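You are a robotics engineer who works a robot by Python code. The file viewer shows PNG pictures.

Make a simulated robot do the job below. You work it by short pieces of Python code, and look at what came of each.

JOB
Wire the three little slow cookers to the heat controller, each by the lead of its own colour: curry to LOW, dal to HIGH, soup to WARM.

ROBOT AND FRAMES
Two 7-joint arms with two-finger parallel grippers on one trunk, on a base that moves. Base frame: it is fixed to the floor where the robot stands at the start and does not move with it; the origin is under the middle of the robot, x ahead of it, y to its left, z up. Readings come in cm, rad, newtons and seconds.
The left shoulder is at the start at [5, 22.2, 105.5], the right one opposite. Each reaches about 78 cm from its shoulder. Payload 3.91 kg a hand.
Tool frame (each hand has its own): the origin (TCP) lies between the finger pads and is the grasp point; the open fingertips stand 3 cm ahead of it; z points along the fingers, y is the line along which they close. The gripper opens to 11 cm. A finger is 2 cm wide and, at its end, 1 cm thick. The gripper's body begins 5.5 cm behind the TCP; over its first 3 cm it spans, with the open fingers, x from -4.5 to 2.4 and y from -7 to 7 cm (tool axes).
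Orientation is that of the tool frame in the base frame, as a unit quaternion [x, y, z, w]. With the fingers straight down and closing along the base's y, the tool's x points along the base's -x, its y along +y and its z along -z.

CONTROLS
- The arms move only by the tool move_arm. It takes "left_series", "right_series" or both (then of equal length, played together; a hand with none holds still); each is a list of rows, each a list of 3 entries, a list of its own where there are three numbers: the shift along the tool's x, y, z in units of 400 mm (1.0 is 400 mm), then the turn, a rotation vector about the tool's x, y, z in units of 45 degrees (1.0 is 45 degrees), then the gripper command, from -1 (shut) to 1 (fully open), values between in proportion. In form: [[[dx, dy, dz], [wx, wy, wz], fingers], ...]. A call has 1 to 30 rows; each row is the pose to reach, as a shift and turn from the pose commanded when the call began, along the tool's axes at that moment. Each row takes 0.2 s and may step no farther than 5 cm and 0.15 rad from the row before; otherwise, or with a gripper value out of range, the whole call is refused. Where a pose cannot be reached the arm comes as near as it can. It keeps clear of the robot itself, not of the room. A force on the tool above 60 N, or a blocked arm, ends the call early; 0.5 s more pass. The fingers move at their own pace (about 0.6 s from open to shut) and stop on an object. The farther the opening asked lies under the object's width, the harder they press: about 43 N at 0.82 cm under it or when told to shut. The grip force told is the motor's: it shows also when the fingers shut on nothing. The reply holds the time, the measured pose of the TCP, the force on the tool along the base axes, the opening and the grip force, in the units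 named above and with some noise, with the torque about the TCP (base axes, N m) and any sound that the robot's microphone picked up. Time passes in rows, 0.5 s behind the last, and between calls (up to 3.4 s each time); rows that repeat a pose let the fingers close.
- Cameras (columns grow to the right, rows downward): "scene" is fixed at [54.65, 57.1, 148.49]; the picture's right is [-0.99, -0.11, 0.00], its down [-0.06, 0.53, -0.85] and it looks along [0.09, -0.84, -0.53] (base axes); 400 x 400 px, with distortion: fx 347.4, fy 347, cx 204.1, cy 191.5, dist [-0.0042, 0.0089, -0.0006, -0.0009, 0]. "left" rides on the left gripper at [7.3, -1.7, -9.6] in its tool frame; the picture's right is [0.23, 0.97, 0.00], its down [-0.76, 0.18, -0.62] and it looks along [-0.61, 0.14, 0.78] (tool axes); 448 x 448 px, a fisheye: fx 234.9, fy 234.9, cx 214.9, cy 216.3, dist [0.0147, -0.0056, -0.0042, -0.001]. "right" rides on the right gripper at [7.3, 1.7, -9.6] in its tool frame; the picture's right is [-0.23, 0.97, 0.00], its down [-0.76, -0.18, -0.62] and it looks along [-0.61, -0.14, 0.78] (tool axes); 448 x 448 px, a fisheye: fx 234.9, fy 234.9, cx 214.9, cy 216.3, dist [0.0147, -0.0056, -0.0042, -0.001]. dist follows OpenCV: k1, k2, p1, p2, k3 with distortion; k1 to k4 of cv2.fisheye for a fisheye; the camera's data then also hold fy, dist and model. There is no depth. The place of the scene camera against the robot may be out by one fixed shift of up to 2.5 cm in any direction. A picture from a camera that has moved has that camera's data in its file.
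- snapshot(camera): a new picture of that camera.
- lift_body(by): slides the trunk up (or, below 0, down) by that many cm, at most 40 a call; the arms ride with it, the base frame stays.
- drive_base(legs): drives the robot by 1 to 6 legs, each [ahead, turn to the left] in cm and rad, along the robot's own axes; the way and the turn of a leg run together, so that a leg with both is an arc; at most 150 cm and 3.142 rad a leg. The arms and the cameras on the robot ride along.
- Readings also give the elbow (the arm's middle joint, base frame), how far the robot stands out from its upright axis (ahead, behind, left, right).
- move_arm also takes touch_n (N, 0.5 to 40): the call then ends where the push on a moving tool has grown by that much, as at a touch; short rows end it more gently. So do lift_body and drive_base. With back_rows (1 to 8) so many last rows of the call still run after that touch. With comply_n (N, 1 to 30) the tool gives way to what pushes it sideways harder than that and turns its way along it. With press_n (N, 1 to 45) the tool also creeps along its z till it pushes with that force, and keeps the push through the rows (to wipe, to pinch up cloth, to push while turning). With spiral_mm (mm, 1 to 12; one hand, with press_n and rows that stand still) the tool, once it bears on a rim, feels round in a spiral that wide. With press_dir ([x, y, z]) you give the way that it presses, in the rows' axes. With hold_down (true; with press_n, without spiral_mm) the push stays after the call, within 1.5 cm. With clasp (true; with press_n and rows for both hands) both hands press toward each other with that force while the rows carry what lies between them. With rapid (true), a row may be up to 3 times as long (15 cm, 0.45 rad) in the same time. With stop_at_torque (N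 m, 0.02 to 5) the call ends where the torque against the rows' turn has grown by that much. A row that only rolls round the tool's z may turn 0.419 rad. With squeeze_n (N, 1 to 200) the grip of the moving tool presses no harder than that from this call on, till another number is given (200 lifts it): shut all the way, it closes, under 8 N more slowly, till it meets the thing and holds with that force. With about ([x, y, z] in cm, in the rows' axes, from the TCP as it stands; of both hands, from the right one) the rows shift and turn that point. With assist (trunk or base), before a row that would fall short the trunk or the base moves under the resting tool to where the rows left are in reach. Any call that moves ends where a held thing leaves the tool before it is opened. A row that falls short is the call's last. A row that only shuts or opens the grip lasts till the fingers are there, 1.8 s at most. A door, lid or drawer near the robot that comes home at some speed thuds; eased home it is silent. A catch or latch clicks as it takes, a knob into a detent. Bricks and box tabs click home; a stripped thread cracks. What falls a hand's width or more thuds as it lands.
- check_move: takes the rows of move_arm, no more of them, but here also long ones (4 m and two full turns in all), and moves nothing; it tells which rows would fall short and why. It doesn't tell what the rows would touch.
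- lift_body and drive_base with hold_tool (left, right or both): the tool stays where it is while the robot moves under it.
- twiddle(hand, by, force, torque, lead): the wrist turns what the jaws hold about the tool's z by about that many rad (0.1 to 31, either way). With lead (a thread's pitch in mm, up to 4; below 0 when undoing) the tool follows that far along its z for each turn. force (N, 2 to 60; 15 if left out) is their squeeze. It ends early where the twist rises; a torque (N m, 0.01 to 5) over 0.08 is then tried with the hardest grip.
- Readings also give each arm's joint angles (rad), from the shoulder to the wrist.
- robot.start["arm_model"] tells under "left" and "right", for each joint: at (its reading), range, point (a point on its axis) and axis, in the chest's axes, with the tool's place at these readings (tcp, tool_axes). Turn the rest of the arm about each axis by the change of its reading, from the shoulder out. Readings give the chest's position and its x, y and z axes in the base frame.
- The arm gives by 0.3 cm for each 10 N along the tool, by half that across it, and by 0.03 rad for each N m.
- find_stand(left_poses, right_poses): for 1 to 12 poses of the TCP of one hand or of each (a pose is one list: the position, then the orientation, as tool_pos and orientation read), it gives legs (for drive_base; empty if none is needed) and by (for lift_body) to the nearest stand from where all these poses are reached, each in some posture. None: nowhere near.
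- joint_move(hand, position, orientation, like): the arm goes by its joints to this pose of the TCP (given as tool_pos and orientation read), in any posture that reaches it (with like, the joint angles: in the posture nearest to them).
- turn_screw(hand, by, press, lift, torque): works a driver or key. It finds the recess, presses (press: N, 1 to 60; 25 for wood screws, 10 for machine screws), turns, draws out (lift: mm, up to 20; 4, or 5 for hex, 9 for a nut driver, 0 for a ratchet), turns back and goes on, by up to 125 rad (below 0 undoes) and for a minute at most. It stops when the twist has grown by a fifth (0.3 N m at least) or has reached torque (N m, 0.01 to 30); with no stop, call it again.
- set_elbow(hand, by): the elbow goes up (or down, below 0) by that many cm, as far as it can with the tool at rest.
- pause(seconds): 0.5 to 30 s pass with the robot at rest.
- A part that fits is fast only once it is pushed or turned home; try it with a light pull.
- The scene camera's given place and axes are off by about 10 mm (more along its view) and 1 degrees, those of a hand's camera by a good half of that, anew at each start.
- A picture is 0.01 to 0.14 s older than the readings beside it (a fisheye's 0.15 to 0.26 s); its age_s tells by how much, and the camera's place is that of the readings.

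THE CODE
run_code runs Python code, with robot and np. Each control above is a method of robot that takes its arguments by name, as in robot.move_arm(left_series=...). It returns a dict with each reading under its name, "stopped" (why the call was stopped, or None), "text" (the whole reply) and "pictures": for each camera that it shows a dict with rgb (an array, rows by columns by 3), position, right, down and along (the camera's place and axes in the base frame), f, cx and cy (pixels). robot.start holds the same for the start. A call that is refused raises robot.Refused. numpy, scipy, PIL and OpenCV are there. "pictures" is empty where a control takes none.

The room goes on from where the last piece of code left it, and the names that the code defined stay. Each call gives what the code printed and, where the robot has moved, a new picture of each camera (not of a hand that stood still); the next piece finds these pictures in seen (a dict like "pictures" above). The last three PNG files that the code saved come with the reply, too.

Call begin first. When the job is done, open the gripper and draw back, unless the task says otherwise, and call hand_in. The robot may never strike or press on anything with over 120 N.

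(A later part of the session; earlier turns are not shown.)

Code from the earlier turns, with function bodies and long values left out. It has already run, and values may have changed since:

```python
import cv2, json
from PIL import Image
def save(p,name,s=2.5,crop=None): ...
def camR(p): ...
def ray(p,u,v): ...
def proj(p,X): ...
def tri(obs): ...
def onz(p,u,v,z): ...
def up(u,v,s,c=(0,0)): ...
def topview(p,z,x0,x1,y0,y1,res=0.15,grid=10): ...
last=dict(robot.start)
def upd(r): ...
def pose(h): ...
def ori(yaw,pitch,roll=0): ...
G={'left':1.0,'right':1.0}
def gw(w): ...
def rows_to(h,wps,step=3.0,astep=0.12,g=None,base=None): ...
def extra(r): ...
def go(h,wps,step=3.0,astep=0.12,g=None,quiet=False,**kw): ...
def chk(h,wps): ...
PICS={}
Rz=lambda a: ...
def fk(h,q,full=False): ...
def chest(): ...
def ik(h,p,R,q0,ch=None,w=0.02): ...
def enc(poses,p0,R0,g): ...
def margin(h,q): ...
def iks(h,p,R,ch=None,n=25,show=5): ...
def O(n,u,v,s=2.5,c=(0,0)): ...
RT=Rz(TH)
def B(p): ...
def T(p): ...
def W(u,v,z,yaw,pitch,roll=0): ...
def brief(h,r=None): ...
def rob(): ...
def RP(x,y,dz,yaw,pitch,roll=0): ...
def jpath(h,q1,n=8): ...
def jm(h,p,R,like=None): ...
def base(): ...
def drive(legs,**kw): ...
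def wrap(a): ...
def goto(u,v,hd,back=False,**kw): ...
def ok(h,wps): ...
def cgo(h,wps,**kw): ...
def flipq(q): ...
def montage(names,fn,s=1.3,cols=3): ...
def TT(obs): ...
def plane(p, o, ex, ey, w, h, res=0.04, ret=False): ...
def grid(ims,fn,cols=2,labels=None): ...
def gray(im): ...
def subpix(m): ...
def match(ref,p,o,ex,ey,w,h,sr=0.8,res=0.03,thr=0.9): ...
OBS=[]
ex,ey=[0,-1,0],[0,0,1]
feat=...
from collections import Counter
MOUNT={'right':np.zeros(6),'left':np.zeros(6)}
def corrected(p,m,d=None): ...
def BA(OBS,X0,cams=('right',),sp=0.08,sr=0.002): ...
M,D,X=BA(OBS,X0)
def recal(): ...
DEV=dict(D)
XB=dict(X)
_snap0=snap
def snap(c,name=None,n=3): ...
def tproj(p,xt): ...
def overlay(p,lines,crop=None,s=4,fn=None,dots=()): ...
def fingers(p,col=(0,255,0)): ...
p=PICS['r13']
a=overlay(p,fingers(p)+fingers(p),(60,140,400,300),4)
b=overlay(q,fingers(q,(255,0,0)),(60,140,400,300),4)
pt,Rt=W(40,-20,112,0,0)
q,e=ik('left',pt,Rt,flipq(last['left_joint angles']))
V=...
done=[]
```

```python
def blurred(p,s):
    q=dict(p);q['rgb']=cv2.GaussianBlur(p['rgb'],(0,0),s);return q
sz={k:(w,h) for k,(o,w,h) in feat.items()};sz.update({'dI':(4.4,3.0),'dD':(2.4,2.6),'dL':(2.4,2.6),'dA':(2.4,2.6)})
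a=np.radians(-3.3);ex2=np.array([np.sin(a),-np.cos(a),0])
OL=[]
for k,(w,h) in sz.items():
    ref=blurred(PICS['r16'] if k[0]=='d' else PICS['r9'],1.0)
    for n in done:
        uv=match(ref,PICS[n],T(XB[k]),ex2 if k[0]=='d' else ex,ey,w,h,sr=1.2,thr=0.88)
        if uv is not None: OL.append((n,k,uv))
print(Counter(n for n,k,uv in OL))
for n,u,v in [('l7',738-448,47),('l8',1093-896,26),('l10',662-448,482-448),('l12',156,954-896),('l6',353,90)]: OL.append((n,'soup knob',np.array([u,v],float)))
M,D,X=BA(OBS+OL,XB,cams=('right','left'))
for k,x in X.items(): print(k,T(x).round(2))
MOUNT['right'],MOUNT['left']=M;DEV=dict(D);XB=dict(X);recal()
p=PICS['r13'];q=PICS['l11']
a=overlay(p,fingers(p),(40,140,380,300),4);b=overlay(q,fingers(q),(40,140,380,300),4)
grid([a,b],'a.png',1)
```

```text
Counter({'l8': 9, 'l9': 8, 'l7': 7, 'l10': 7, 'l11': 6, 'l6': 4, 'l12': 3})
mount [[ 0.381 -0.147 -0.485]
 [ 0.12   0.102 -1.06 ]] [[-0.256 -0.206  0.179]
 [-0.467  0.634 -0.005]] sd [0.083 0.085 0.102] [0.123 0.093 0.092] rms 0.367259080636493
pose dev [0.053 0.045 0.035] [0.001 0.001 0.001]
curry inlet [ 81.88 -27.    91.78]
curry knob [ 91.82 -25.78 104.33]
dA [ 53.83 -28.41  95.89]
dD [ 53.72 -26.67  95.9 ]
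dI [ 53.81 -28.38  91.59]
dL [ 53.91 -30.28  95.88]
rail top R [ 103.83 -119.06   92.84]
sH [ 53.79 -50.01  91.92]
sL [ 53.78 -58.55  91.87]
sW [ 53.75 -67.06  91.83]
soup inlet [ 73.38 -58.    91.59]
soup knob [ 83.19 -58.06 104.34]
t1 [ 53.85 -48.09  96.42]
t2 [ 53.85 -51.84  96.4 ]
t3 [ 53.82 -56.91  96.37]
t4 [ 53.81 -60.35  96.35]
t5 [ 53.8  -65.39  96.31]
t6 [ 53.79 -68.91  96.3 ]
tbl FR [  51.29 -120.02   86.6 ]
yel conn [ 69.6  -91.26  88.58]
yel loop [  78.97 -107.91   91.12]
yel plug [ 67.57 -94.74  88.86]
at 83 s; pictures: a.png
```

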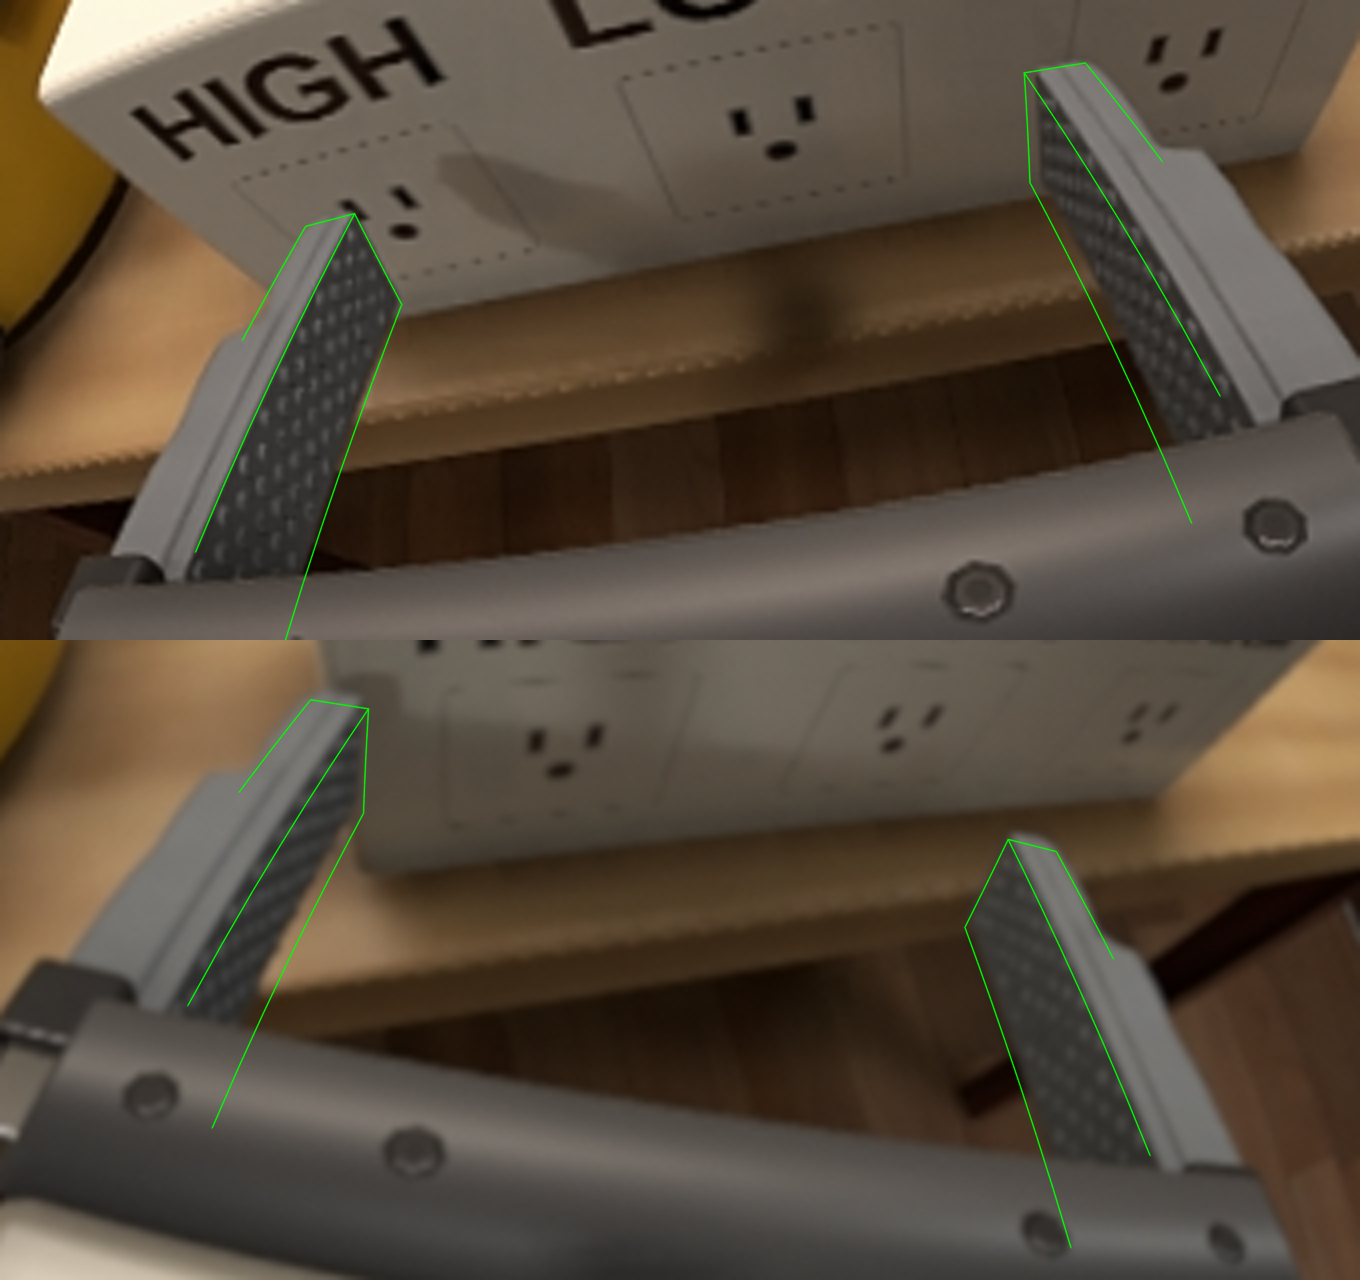

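```python
cgo('left',[W(45,-45,118,-35,0),W(55,-50,120,-45,0)])
cgo('right',[W(32,-72,114,20,0),W(30,-62,113,45,-20)])
upd(robot.pause(seconds=0.5));p=snap('right','r19');save(p,'a.png')
t,R=pose('left');PICS['r19']['other']=(t,R)
im=plane(p,T(t+R@np.array([2,0,-12])),T(R[:,2]),T(R[:,0]),40,26,0.035)
def ruler(im,w,h,res,cx,cy,stepc=2):
    im=im.copy()
    for x in np.arange(np.ceil((cx-w/2)/stepc)*stepc,cx+w/2,stepc):
        c=int(round((x-cx+w/2)/res-.5));im[:,min(c,im.shape[1]-1)]=im[:,min(c,im.shape[1]-1)]*0.6+np.array([0,100,100]);cv2.putText(im,'%g'%x,(c+2,12),0,0.4,(255,255,255),1)
    for y in np.arange(np.ceil((cy-h/2)/stepc)*stepc,cy+h/2,stepc):
        r=int(round((cy+h/2-y)/res-.5));im[min(r,im.shape[0]-1)]=im[min(r,im.shape[0]-1)]*0.6+np.array([0,100,100]);cv2.putText(im,'%g'%y,(2,r-2),0,0.4,(255,255,255),1)
    return im
Image.fromarray(ruler(im,40,26,0.035,-12,2)).save('b.png');print(R.T@(p['position']-t))
```

```text
left T [ 55.27 -49.95 120.06] yaw -44.7 pitch -0.1 ytilt -0.0 F [0.6 0.5 0.6] Tq [ 0.04 -0.   -0.03] w 10.98 0.0 q [ 1.78  0.21 -1.71  1.25  0.12 -0.23 -1.47] elb [ 25. -13. 120.] stop None
right T [ 30.36 -61.68 112.9 ] yaw 44.2 pitch -19.9 ytilt -0.0 F [-0.   0.4 -0.4] Tq [0.   0.02 0.01] w 10.99 0.1 q [ 1.22  1.65 -1.59  2.39 -1.8  -0.61 -0.02] elb [ -3. -92. 114.] stop None
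[-3.244 37.643 -7.412]
at 90 s; pictures: scene, right, left, a.png, b.png
```

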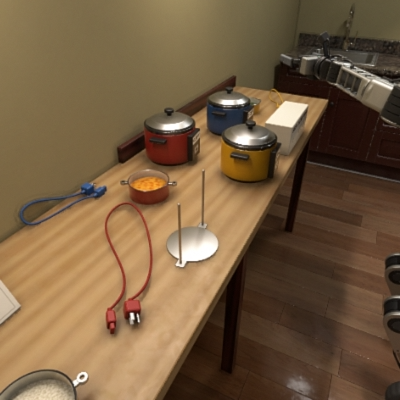

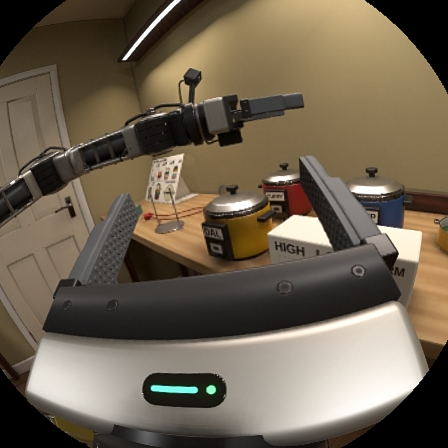

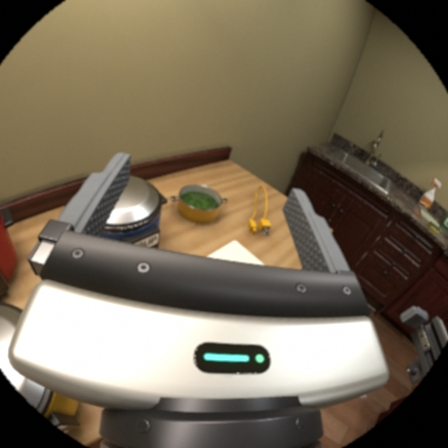

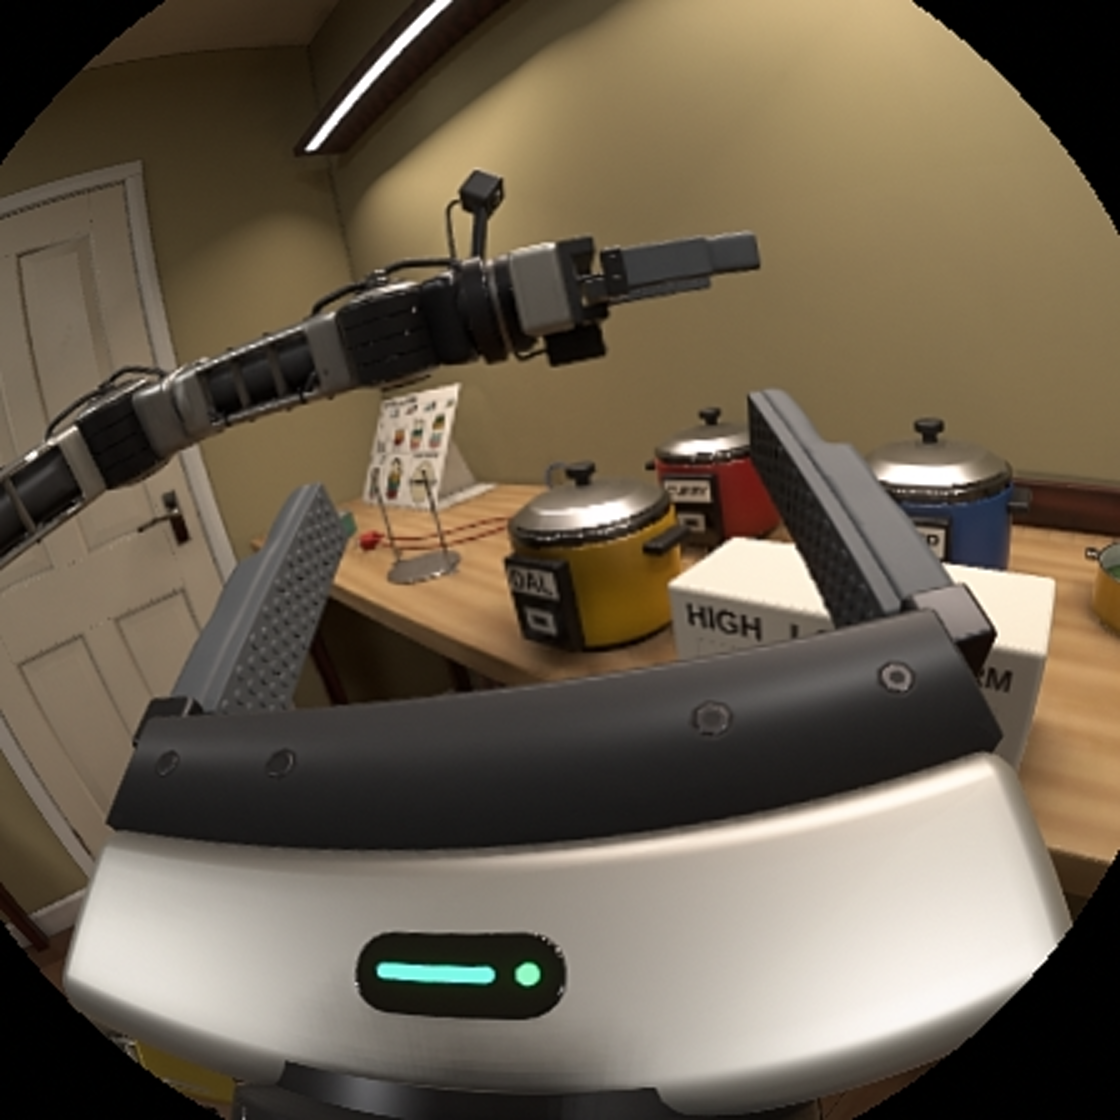

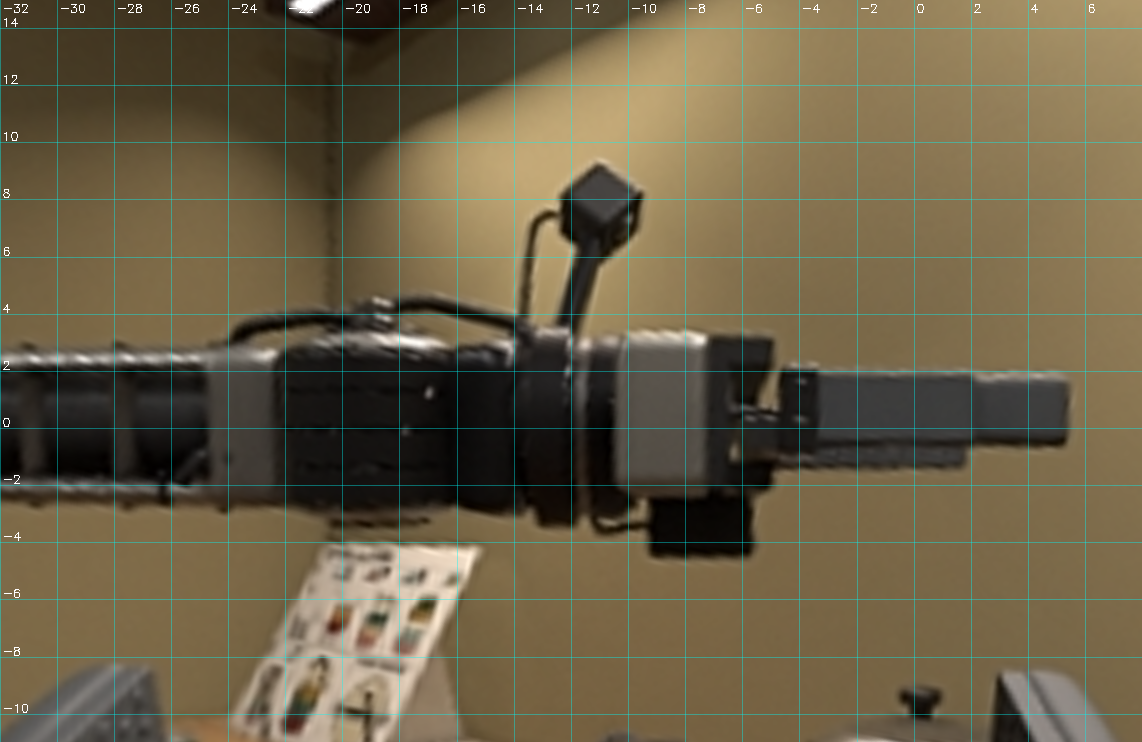

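```python
cgo('right',[W(36,-70,116,10,0),W(42,-70,118,0,20)])
cgo('left',[W(48,-35,120,-20,10),W(44,-20,120,0,20)])
u0,v0,h0=base();print(u0,v0,h0)
goto(12,-62,0)
brief('right');brief('left')
p=snap('right','r20');save(p,'a.png')
```

```text
right T [ 41.88 -69.82 117.84] yaw 0.2 pitch 19.9 ytilt 0.3 F [ 0.7 -0.5 -0.1] Tq [ 0.01 -0.01  0.  ] w 10.99 0.1 q [ 1.29  1.28 -0.88  2.21  0.79 -1.18 -2.2 ] elb [  7. -90. 113.] stop None
left T [ 43.9  -20.   120.02] yaw 0.0 pitch 20.0 ytilt -0.2 F [ 0.1 -0.3  0.3] Tq [-0.    0.01  0.01] w 10.98 0.0 q [ 2.35  0.89 -2.04  2.1   0.84 -1.06 -1.68] elb [ 11.   4. 128.] stop None
-8.821775608202698 -40.399867266100266 0.9699340819631246
legs -47.021079033811304 30.001867835193725 46.05114495184819
stop None
robot u,v,hd [ 11.9 -62. ] 0.2 chest [ 11.8 -61.9 114.6] out [56.4, 29.3, 51.0, 57.2] [-38.7, 9.5]
right T [ 62.06 -91.92 117.92] yaw -0.7 pitch 20.1 ytilt 0.1 F [ 0.6 -1.   0. ] Tq [0.03 0.03 0.03] w 10.99 0.0 q [ 1.32  1.28 -0.91  2.2   0.8  -1.19 -2.19] elb [  27. -112.  113.] stop None
left T [ 64.64 -42.22 120.06] yaw -0.8 pitch 20.0 ytilt -0.2 F [ 0.8 -0.2  0.4] Tq [ 0.02 -0.    0.  ] w 10.98 0.2 q [ 2.34  0.89 -2.03  2.1   0.84 -1.06 -1.68] elb [ 31. -17. 128.] stop None
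at 101 s; pictures: scene, right, left, a.png
```

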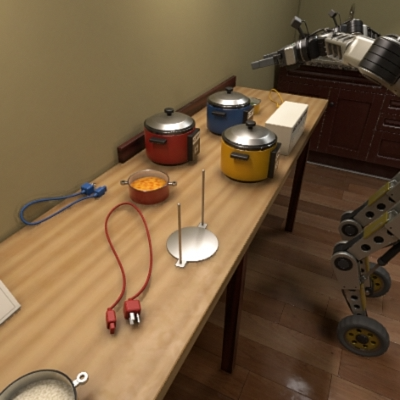

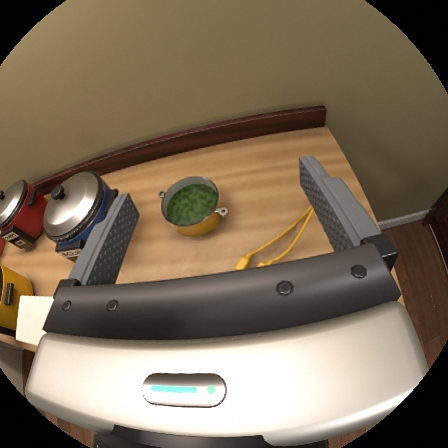

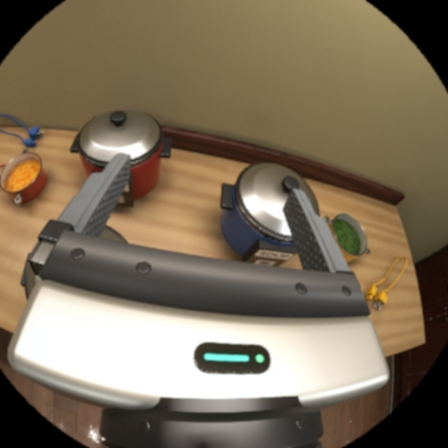

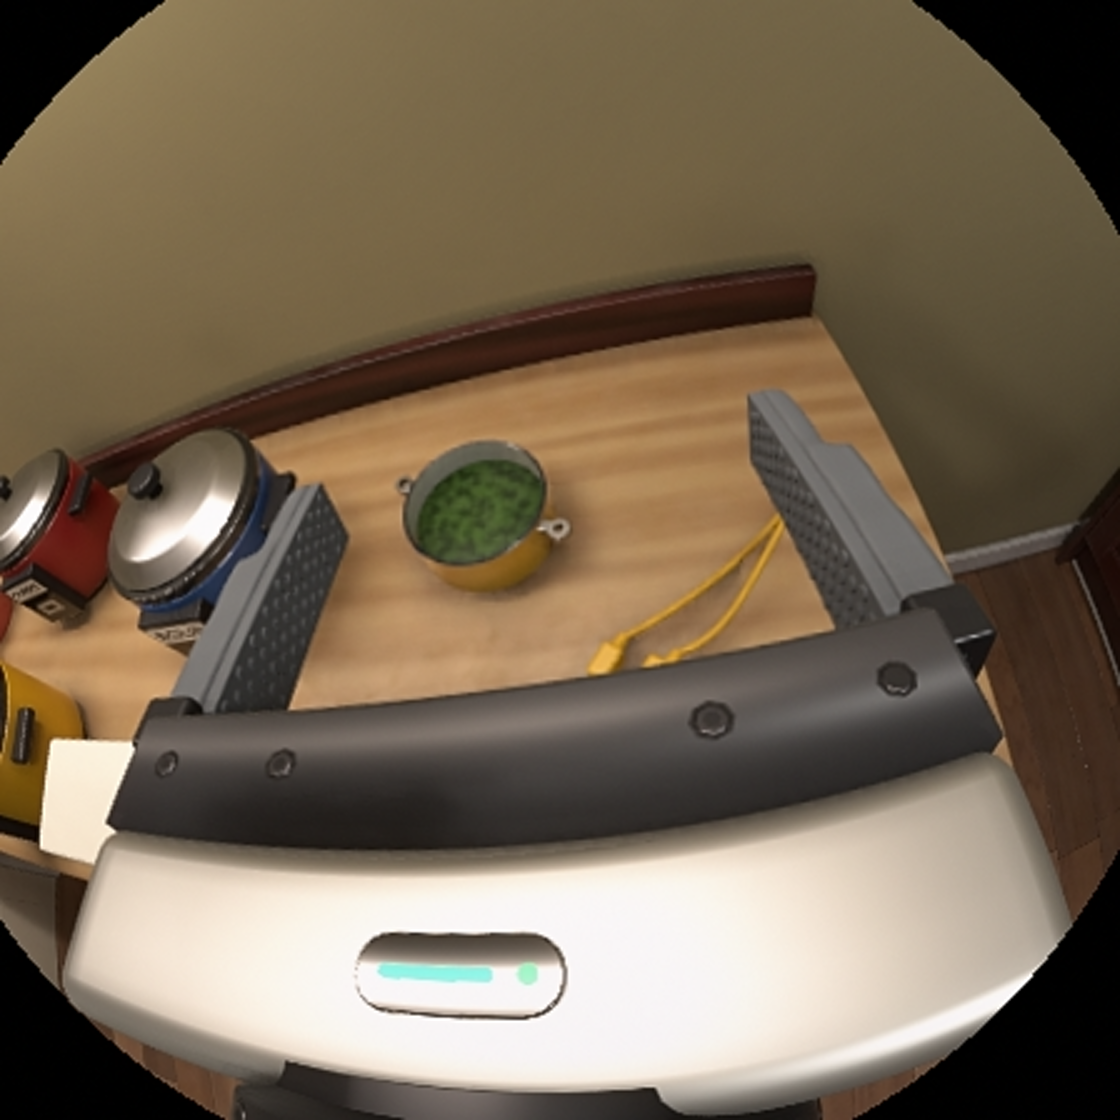

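```python
ZT=86.7
print(TT([O('r20',404,485),O('r4',441,422),O('r3',653,298)]),TT([O('r20',558,527),O('r4',571,387),O('r3',777,281)]))
print(TT([O('r2',370,525),O('r6',672,622)]),TT([O('r2',304,440),O('r6',629,493)]))
print('dal knob',TT([O('r2',647,540),O('r6',1067,768),O('r8',124,347),O('r19',580,466)]))
print('rods',TT([O('r0',773,622),O('r19',423,472)]),TT([O('r6',433,689),O('r0',773,622)]),TT([O('l5',37,437),O('l0',366,586)]))
print('rail L',TT([O('r2',397,289),O('l5',497,345)]))
def circ(c,r,z,n=40): a=np.linspace(0,2*np.pi,n);return np.stack([c[0]+r*np.cos(a),c[1]+r*np.sin(a),np.full(n,z)],-1)@RT.T
def boxl(lo,hi,R=np.eye(3),o=np.zeros(3),base=True):
    x0,y0,z0=lo;x1,y1,z1=hi
    L=[[(x0,y0,z0),(x1,y0,z0),(x1,y1,z0),(x0,y1,z0),(x0,y0,z0)],[(x0,y0,z1),(x1,y0,z1),(x1,y1,z1),(x0,y1,z1),(x0,y0,z1)]]+[[(x,y,z0),(x,y,z1)] for x in(x0,x1) for y in(y0,y1)]
    return [((np.array(l)@R.T+o)@RT.T if base else np.array(l)@R.T+o) for l in L]
COOK={'dal':((63.8,-27.8),3.3),'curry':((91.8,-25.8),7),'soup':((83.3,-58.05),-0.3)}
def model_lines():
    L=boxl((53.8,-71.6,ZT),(63.8,-45.4,98.1))
    for c,a in COOK.values():
        L+=[circ(c,8.3,99.3),circ(c,8.3,88),circ(c,1.5,104.4)]
        L+=boxl((-10,-3.7,88.6),(-8,3.7,97.9),Rz(a),np.r_[c,0])
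        L+=boxl((-2.6,-10.6,97),(2.6,10.6,97.9),Rz(a),np.r_[c,0])
    return [(l,(0,255,0)) for l in L]
overlay(PICS['r2'],model_lines(),(130,50,448,290),4,'a.png');overlay(PICS['r19'],model_lines(),(180,150,448,290),5,'b.png');overlay(PICS['r16'],model_lines(),(80,0,448,200),3.6,'c.png');
```

```text
(array([ 87.31, -76.31,  90.87]), [0.3, 0.2, 0.3]) (array([ 79.81, -89.36,  90.78]), [1.1, 0.3, 0.5])
(array([77.93, -4.07, 91.27]), [0.5, 0.6]) (array([91.54,  2.31, 90.89]), [0.4, 0.5])
dal knob (array([ 63.69, -27.87, 104.42]), [0.9, 0.8, 1.4, 0.7])
rods (array([ 64.35,   6.49, 103.23]), [1.6, 0.8]) (array([ 63.45,   5.45, 104.51]), [0.7, 0.5]) (array([ 61.72,  20.63, 104.04]), [0.8, 0.7])
rail L (array([108.78, -12.35,  89.38]), [0.1, 0.1])
at 101 s; pictures: a.png, b.png, c.png
```

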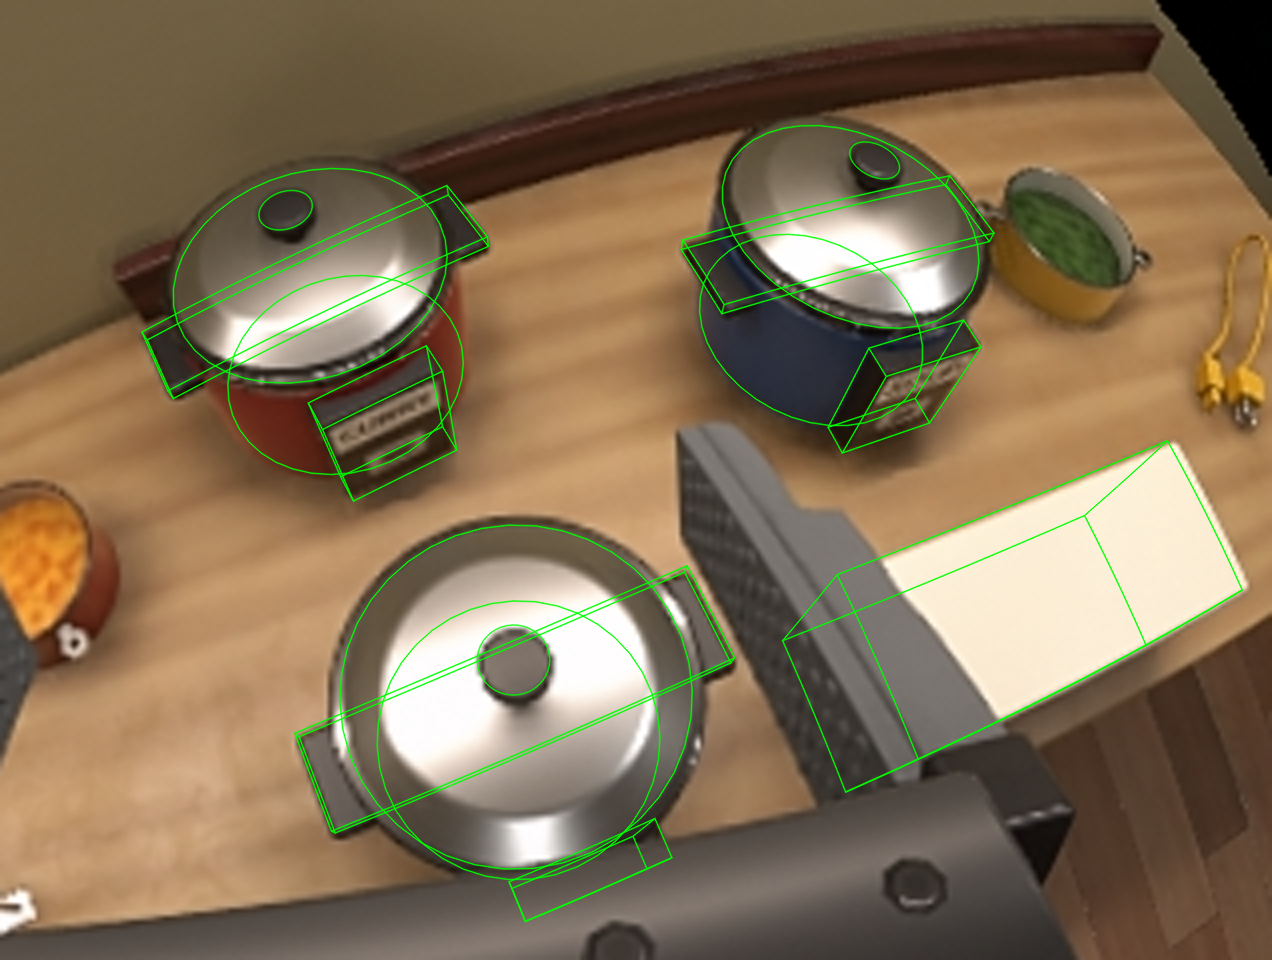

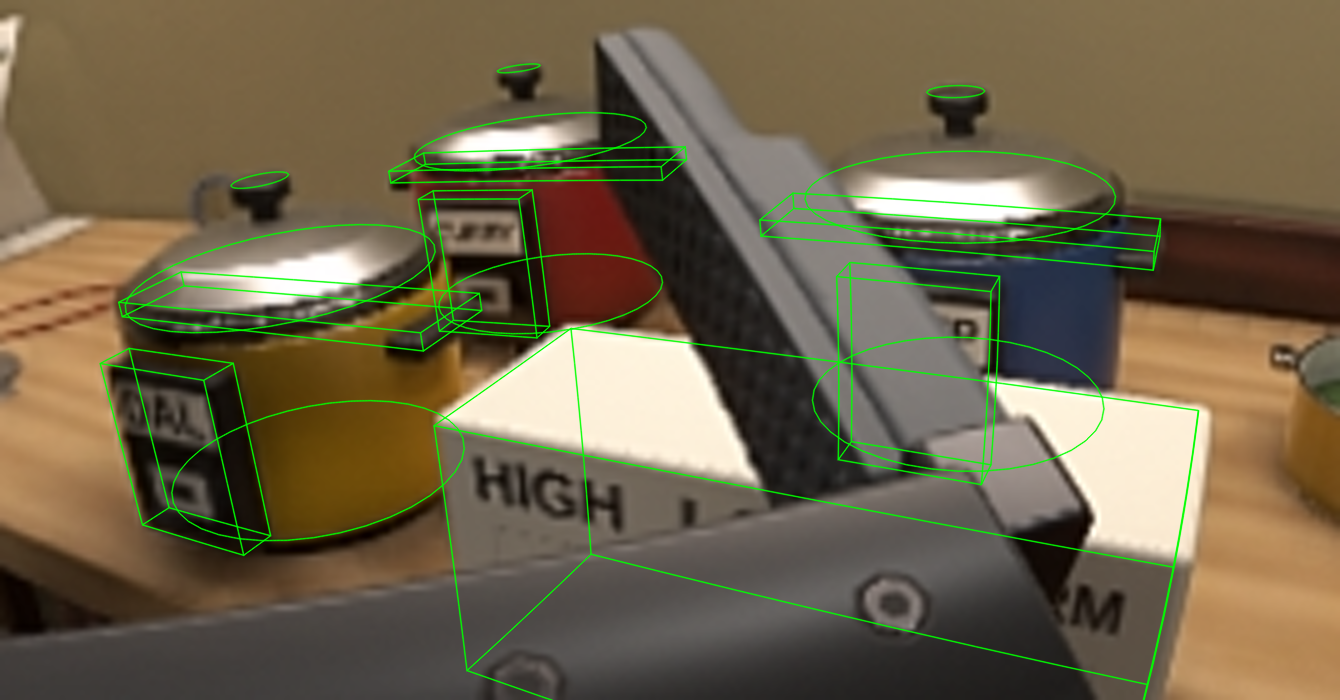

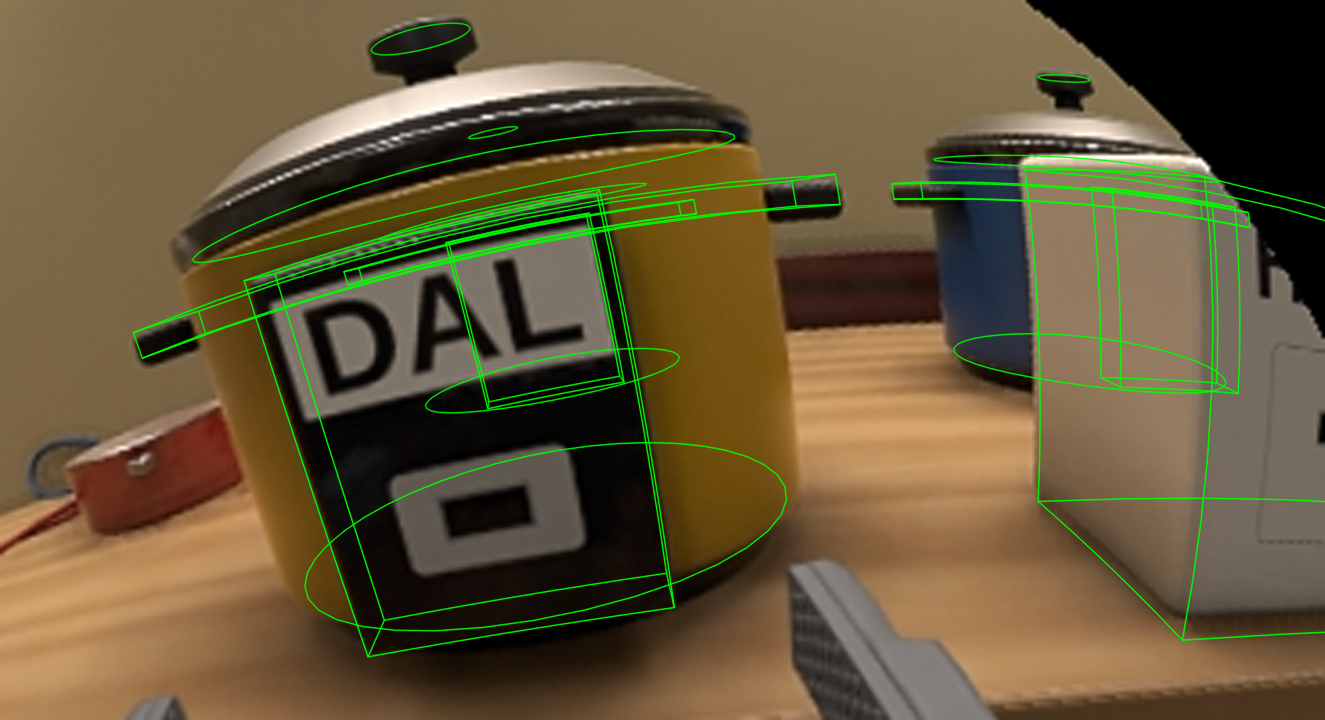

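```python
ZT=87.1
def sd_box(X,lo,hi):
    lo,hi=np.array(lo,float),np.array(hi,float);q=np.abs(X-(lo+hi)/2)-(hi-lo)/2
    return np.linalg.norm(np.maximum(q,0),axis=-1)+np.minimum(q.max(-1),0)
def sd_cyl(X,c,r,z0,z1):
    q=np.stack([np.hypot(X[:,0]-c[0],X[:,1]-c[1])-r,np.abs(X[:,2]-(z0+z1)/2)-(z1-z0)/2],-1)
    return np.linalg.norm(np.maximum(q,0),axis=-1)+np.minimum(q.max(-1),0)
def sd_cook(X,c,a):
    Y=(X-np.r_[c,0])@Rz(a);r=np.hypot(Y[:,0],Y[:,1])
    lid=np.maximum.reduce([Y[:,2]-102.3,(r-8.2)*0.58+(Y[:,2]-100.4)*0.81,r-8.8,99-Y[:,2]])
    return np.minimum.reduce([sd_cyl(Y,(0,0),8.8,ZT,100.3),lid,sd_cyl(Y,(0,0),1.6,100,104.7),sd_box(Y,(-10,-3.7,88.6),(-7,3.7,97.9)),sd_box(Y,(-2.6,-10.7,96.7),(2.6,10.7,97.9))])
BOX=[(53.8,-71.7,ZT),(63.8,-45.4,98.4)]
def scene_sd(X):
    d={'table':sd_box(X,(51.3,-120,82.5),(104,100,ZT)),'wall':104.3-X[:,0],'lwall':99-X[:,1],'rail':sd_box(X,(102.5,-119,ZT),(105,-12,93)),'box':sd_box(X,*BOX),
       'ytin':np.minimum(sd_cyl(X,(83.6,-82.8),5.8,ZT,92.6),sd_box((X-[83.6,-82.8,0])@Rz(60),(-8.5,-1,90),(8.5,1,91.6))),
       'rtin':np.minimum(sd_cyl(X,(84.7,-0.9),5.8,ZT,92.6),sd_box((X-[84.7,-0.9,0])@Rz(25),(-8.5,-1,90),(8.5,1,91.6))),
       'rods':np.minimum.reduce([sd_cyl(X,(63.7,5.8),0.6,ZT,104.6),sd_cyl(X,(61.9,20.6),0.6,ZT,104.6),sd_cyl(X,(62.8,13.2),6.5,ZT,88)]),
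       'gtin':sd_cyl(X,(62.5,58),8,ZT,93),'card':sd_box(X,(84,42,ZT),(104,82,115))}
    for k,(c,a) in COOK.items(): d[k]=sd_cook(X,c,a)
    return d
def boxpts(lo,hi,s=0.7):
    ax=[np.linspace(l,h,max(2,int(np.ceil((h-l)/s))+1)) for l,h in zip(lo,hi)]
    X=np.stack(np.meshgrid(*ax,indexing='ij'),-1).reshape(-1,3)
    return X[((X==np.array(lo))|(X==np.array(hi))).any(1)]
def cylpts(r,z0,z1):
    a,z=np.meshgrid(np.linspace(0,2*np.pi,25)[:-1],np.linspace(z0,z1,int((z1-z0))+1));return np.stack([r*np.cos(a),r*np.sin(a),z],-1).reshape(-1,3)
def grip_pts(h,w):
    cy=1.9 if h=='right' else -1.9
    d={'fing':np.vstack([boxpts((-1,w/2,0),(1,w/2+1,3),.5),boxpts((-1,w/2,-5.5),(1,w/2+1.6,0))]),
       'body':boxpts((-2.4,-7,-10),(2.4,7,-5.5)),'motor':boxpts((-4.5,-3,-9.4),(-2.4,3,-5.5)),'wrist':cylpts(3.6,-22,-10),'cam':boxpts((5.8,cy-1.5,-12.4),(9.3,cy+1.5,-9.4))}
    d['fing']=np.vstack([d['fing'],d['fing']*[1,-1,1]]);return d
def clear(h,p,R,w=None,skip=()):
    w=(G[h]+1)*5.5 if w is None else w;out=[]
    for part,Q in grip_pts(h,w).items():
        X=(Q@R.T+p)@RT
        for k,d in scene_sd(X).items():
            if (part,k) not in skip and k not in skip: out.append((round(float(d.min()),2),part,k))
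    return sorted(out)
def pathclear(h,wps,w=None,skip=()):
    best={}
    for p,R in rows_to(h,wps,1.5,0.12):
        for d,a,b in clear(h,p,R,w,skip)[:4]: best[a,b]=min(best.get((a,b),99),d)
    return sorted((d,a,b) for (a,b),d in best.items())[:3]
def cgo(h,wps,minc=0.8,w=None,skip=(),**kw):
    c=pathclear(h,wps,w,skip)
    if c[0][0]<3: print('clear',c)
    if c[0][0]<minc: raise RuntimeError('too close')
    if not ok(h,wps): raise RuntimeError('not in reach')
    return go(h,wps,**kw)
def view(p,X,size,n=500,upv=(0,0,1)):
    # pinhole-like view of table point X, size cm across
    X=np.array(X,float);d=X-T(p['position']);d/=np.linalg.norm(d);r=np.cross(d,upv);r/=np.linalg.norm(r)
    return plane(p,X,r,np.cross(r,d),size,size,size/n*0.99999)
cgo('right',[W(64,-92,100,-20,25),W(65,-91,93.5,-25,20)]);upd(robot.pause(seconds=0.5));p=snap('right','r21')
save(p,'a.png');Image.fromarray(view(p,(68.5,-93,88.3),12,900)).save('b.png')
```

```text
right T [ 65.14 -91.11  93.53] yaw -24.6 pitch 19.9 ytilt 0.1 F [-1.  -0.5 -0.4] Tq [-0.03 -0.02 -0.02] w 10.99 0.0 q [ 0.86  0.94 -1.23  2.   -0.13 -1.42 -1.56] elb [  32. -107.  103.] stop None
at 104 s; pictures: scene, right, a.png, b.png
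```

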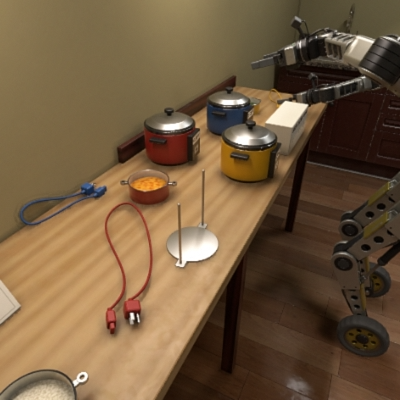

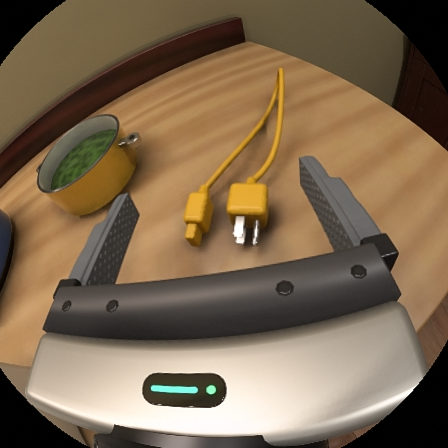

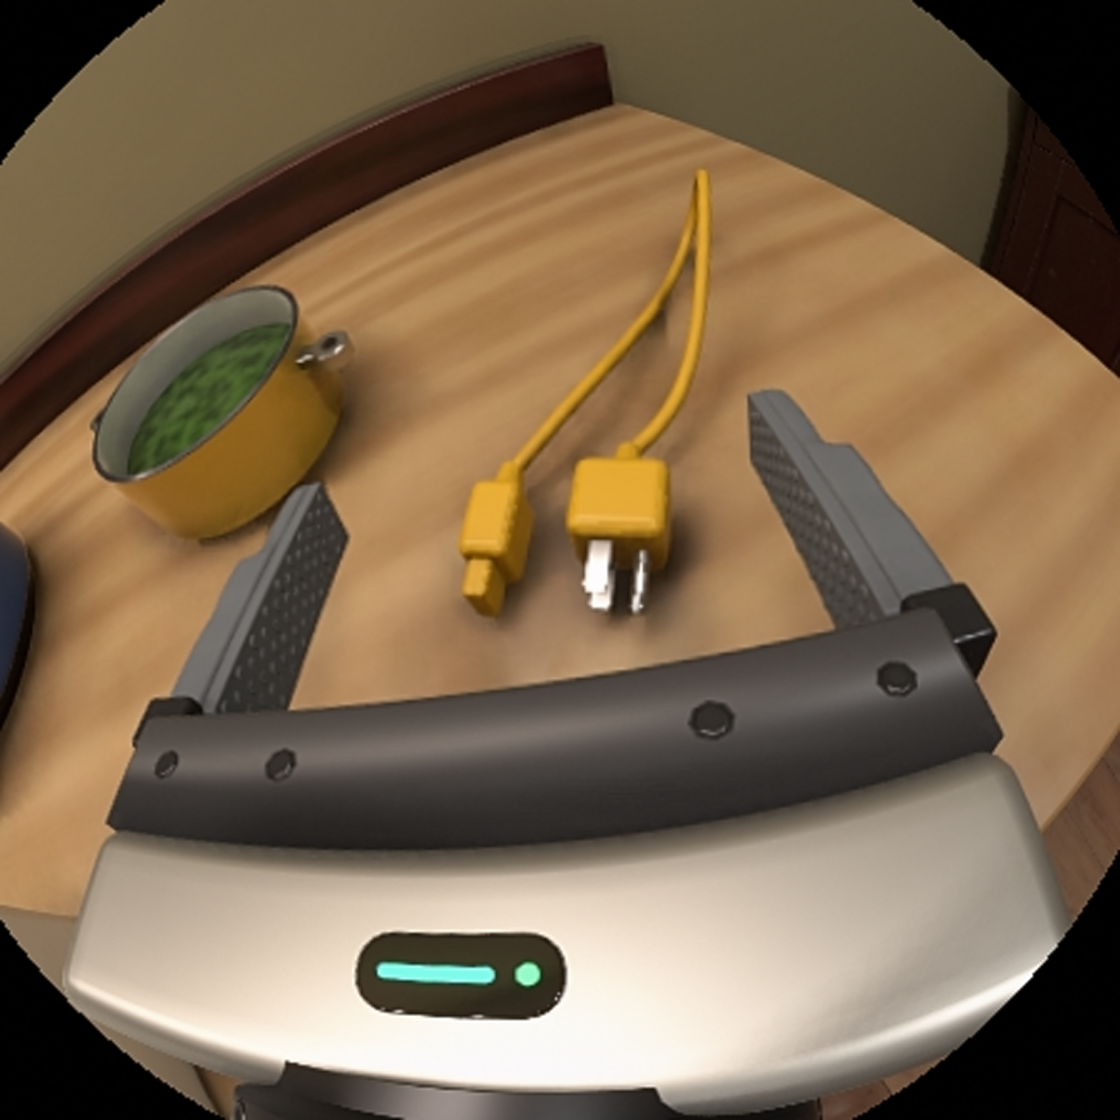

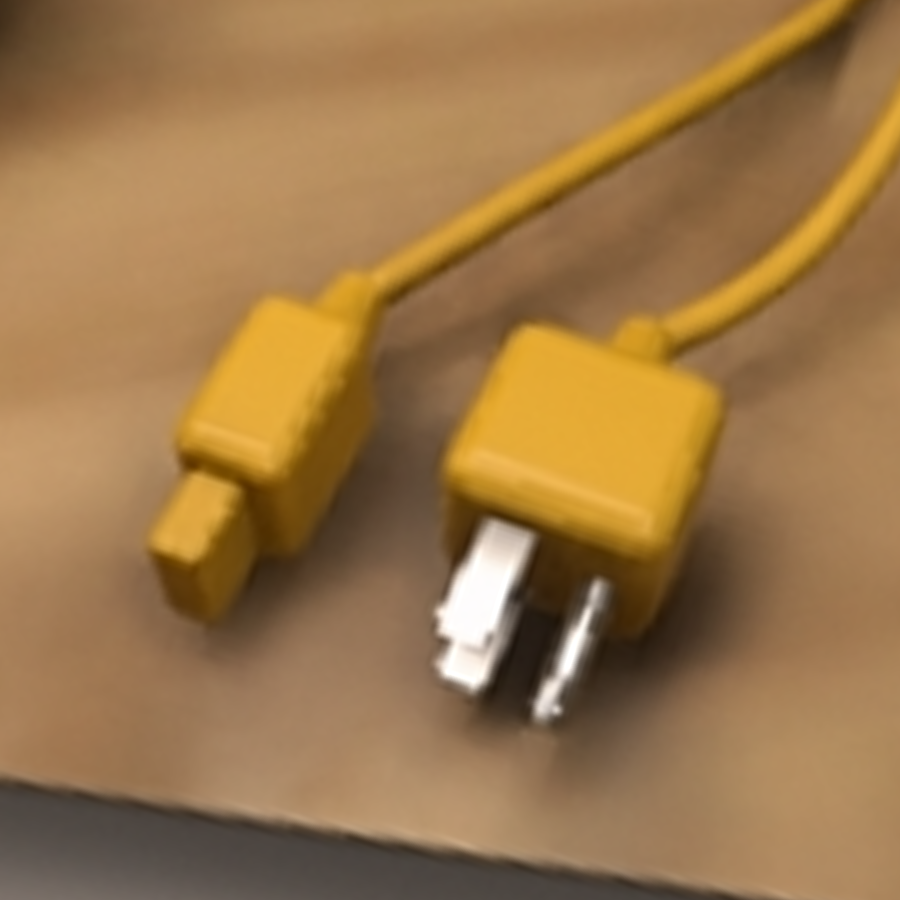

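```python
cgo('right',[W(68,-93,94,-10,50)]);upd(robot.pause(seconds=0.5));snap('right','r22')
cgo('right',[W(65,-96,95,15,25),W(64,-97,93,30,20)]);upd(robot.pause(seconds=0.5));snap('right','r23')
cgo('right',[W(62,-96,95,10,15),W(59,-93,93,0,3)]);upd(robot.pause(seconds=0.5));snap('right','r24')
grid([view(PICS[n],(68.5,-93,88.3),10,650) for n in ['r21','r22','r23','r24']],'a.png',2)
```

```text
right T [ 68.04 -92.88  93.83] yaw -10.3 pitch 50.0 ytilt -0.3 F [0.3 0.  0.4] Tq [-0.04  0.   -0.02] w 10.99 0.0 q [ 1.08  1.   -1.13  1.77  0.76 -1.21 -2.16] elb [  33. -108.  107.] stop None
right T [ 64.   -96.92  93.19] yaw 30.2 pitch 20.1 ytilt -0.1 F [-0.3  0.4 -0.1] Tq [ 0.01 -0.01 -0.04] w 10.99 0.0 q [ 1.46  1.4  -1.95  1.73  0.57  0.19 -2.31] elb [  24. -113.  113.] stop None
clear [(1.69, 'motor', 'table'), (3.76, 'wrist', 'table'), (3.79, 'body', 'table')]
right T [ 58.94 -93.18  92.95] yaw -0.2 pitch 2.8 ytilt 0.2 F [-0.6 -0.7 -0.4] Tq [-0.02 -0.02  0.01] w 10.99 0.1 q [-0.24  0.84 -0.18  2.11 -0.7  -0.52 -1.71] elb [  14. -106.   94.] stop None
at 113 s; pictures: scene, right, a.png
```

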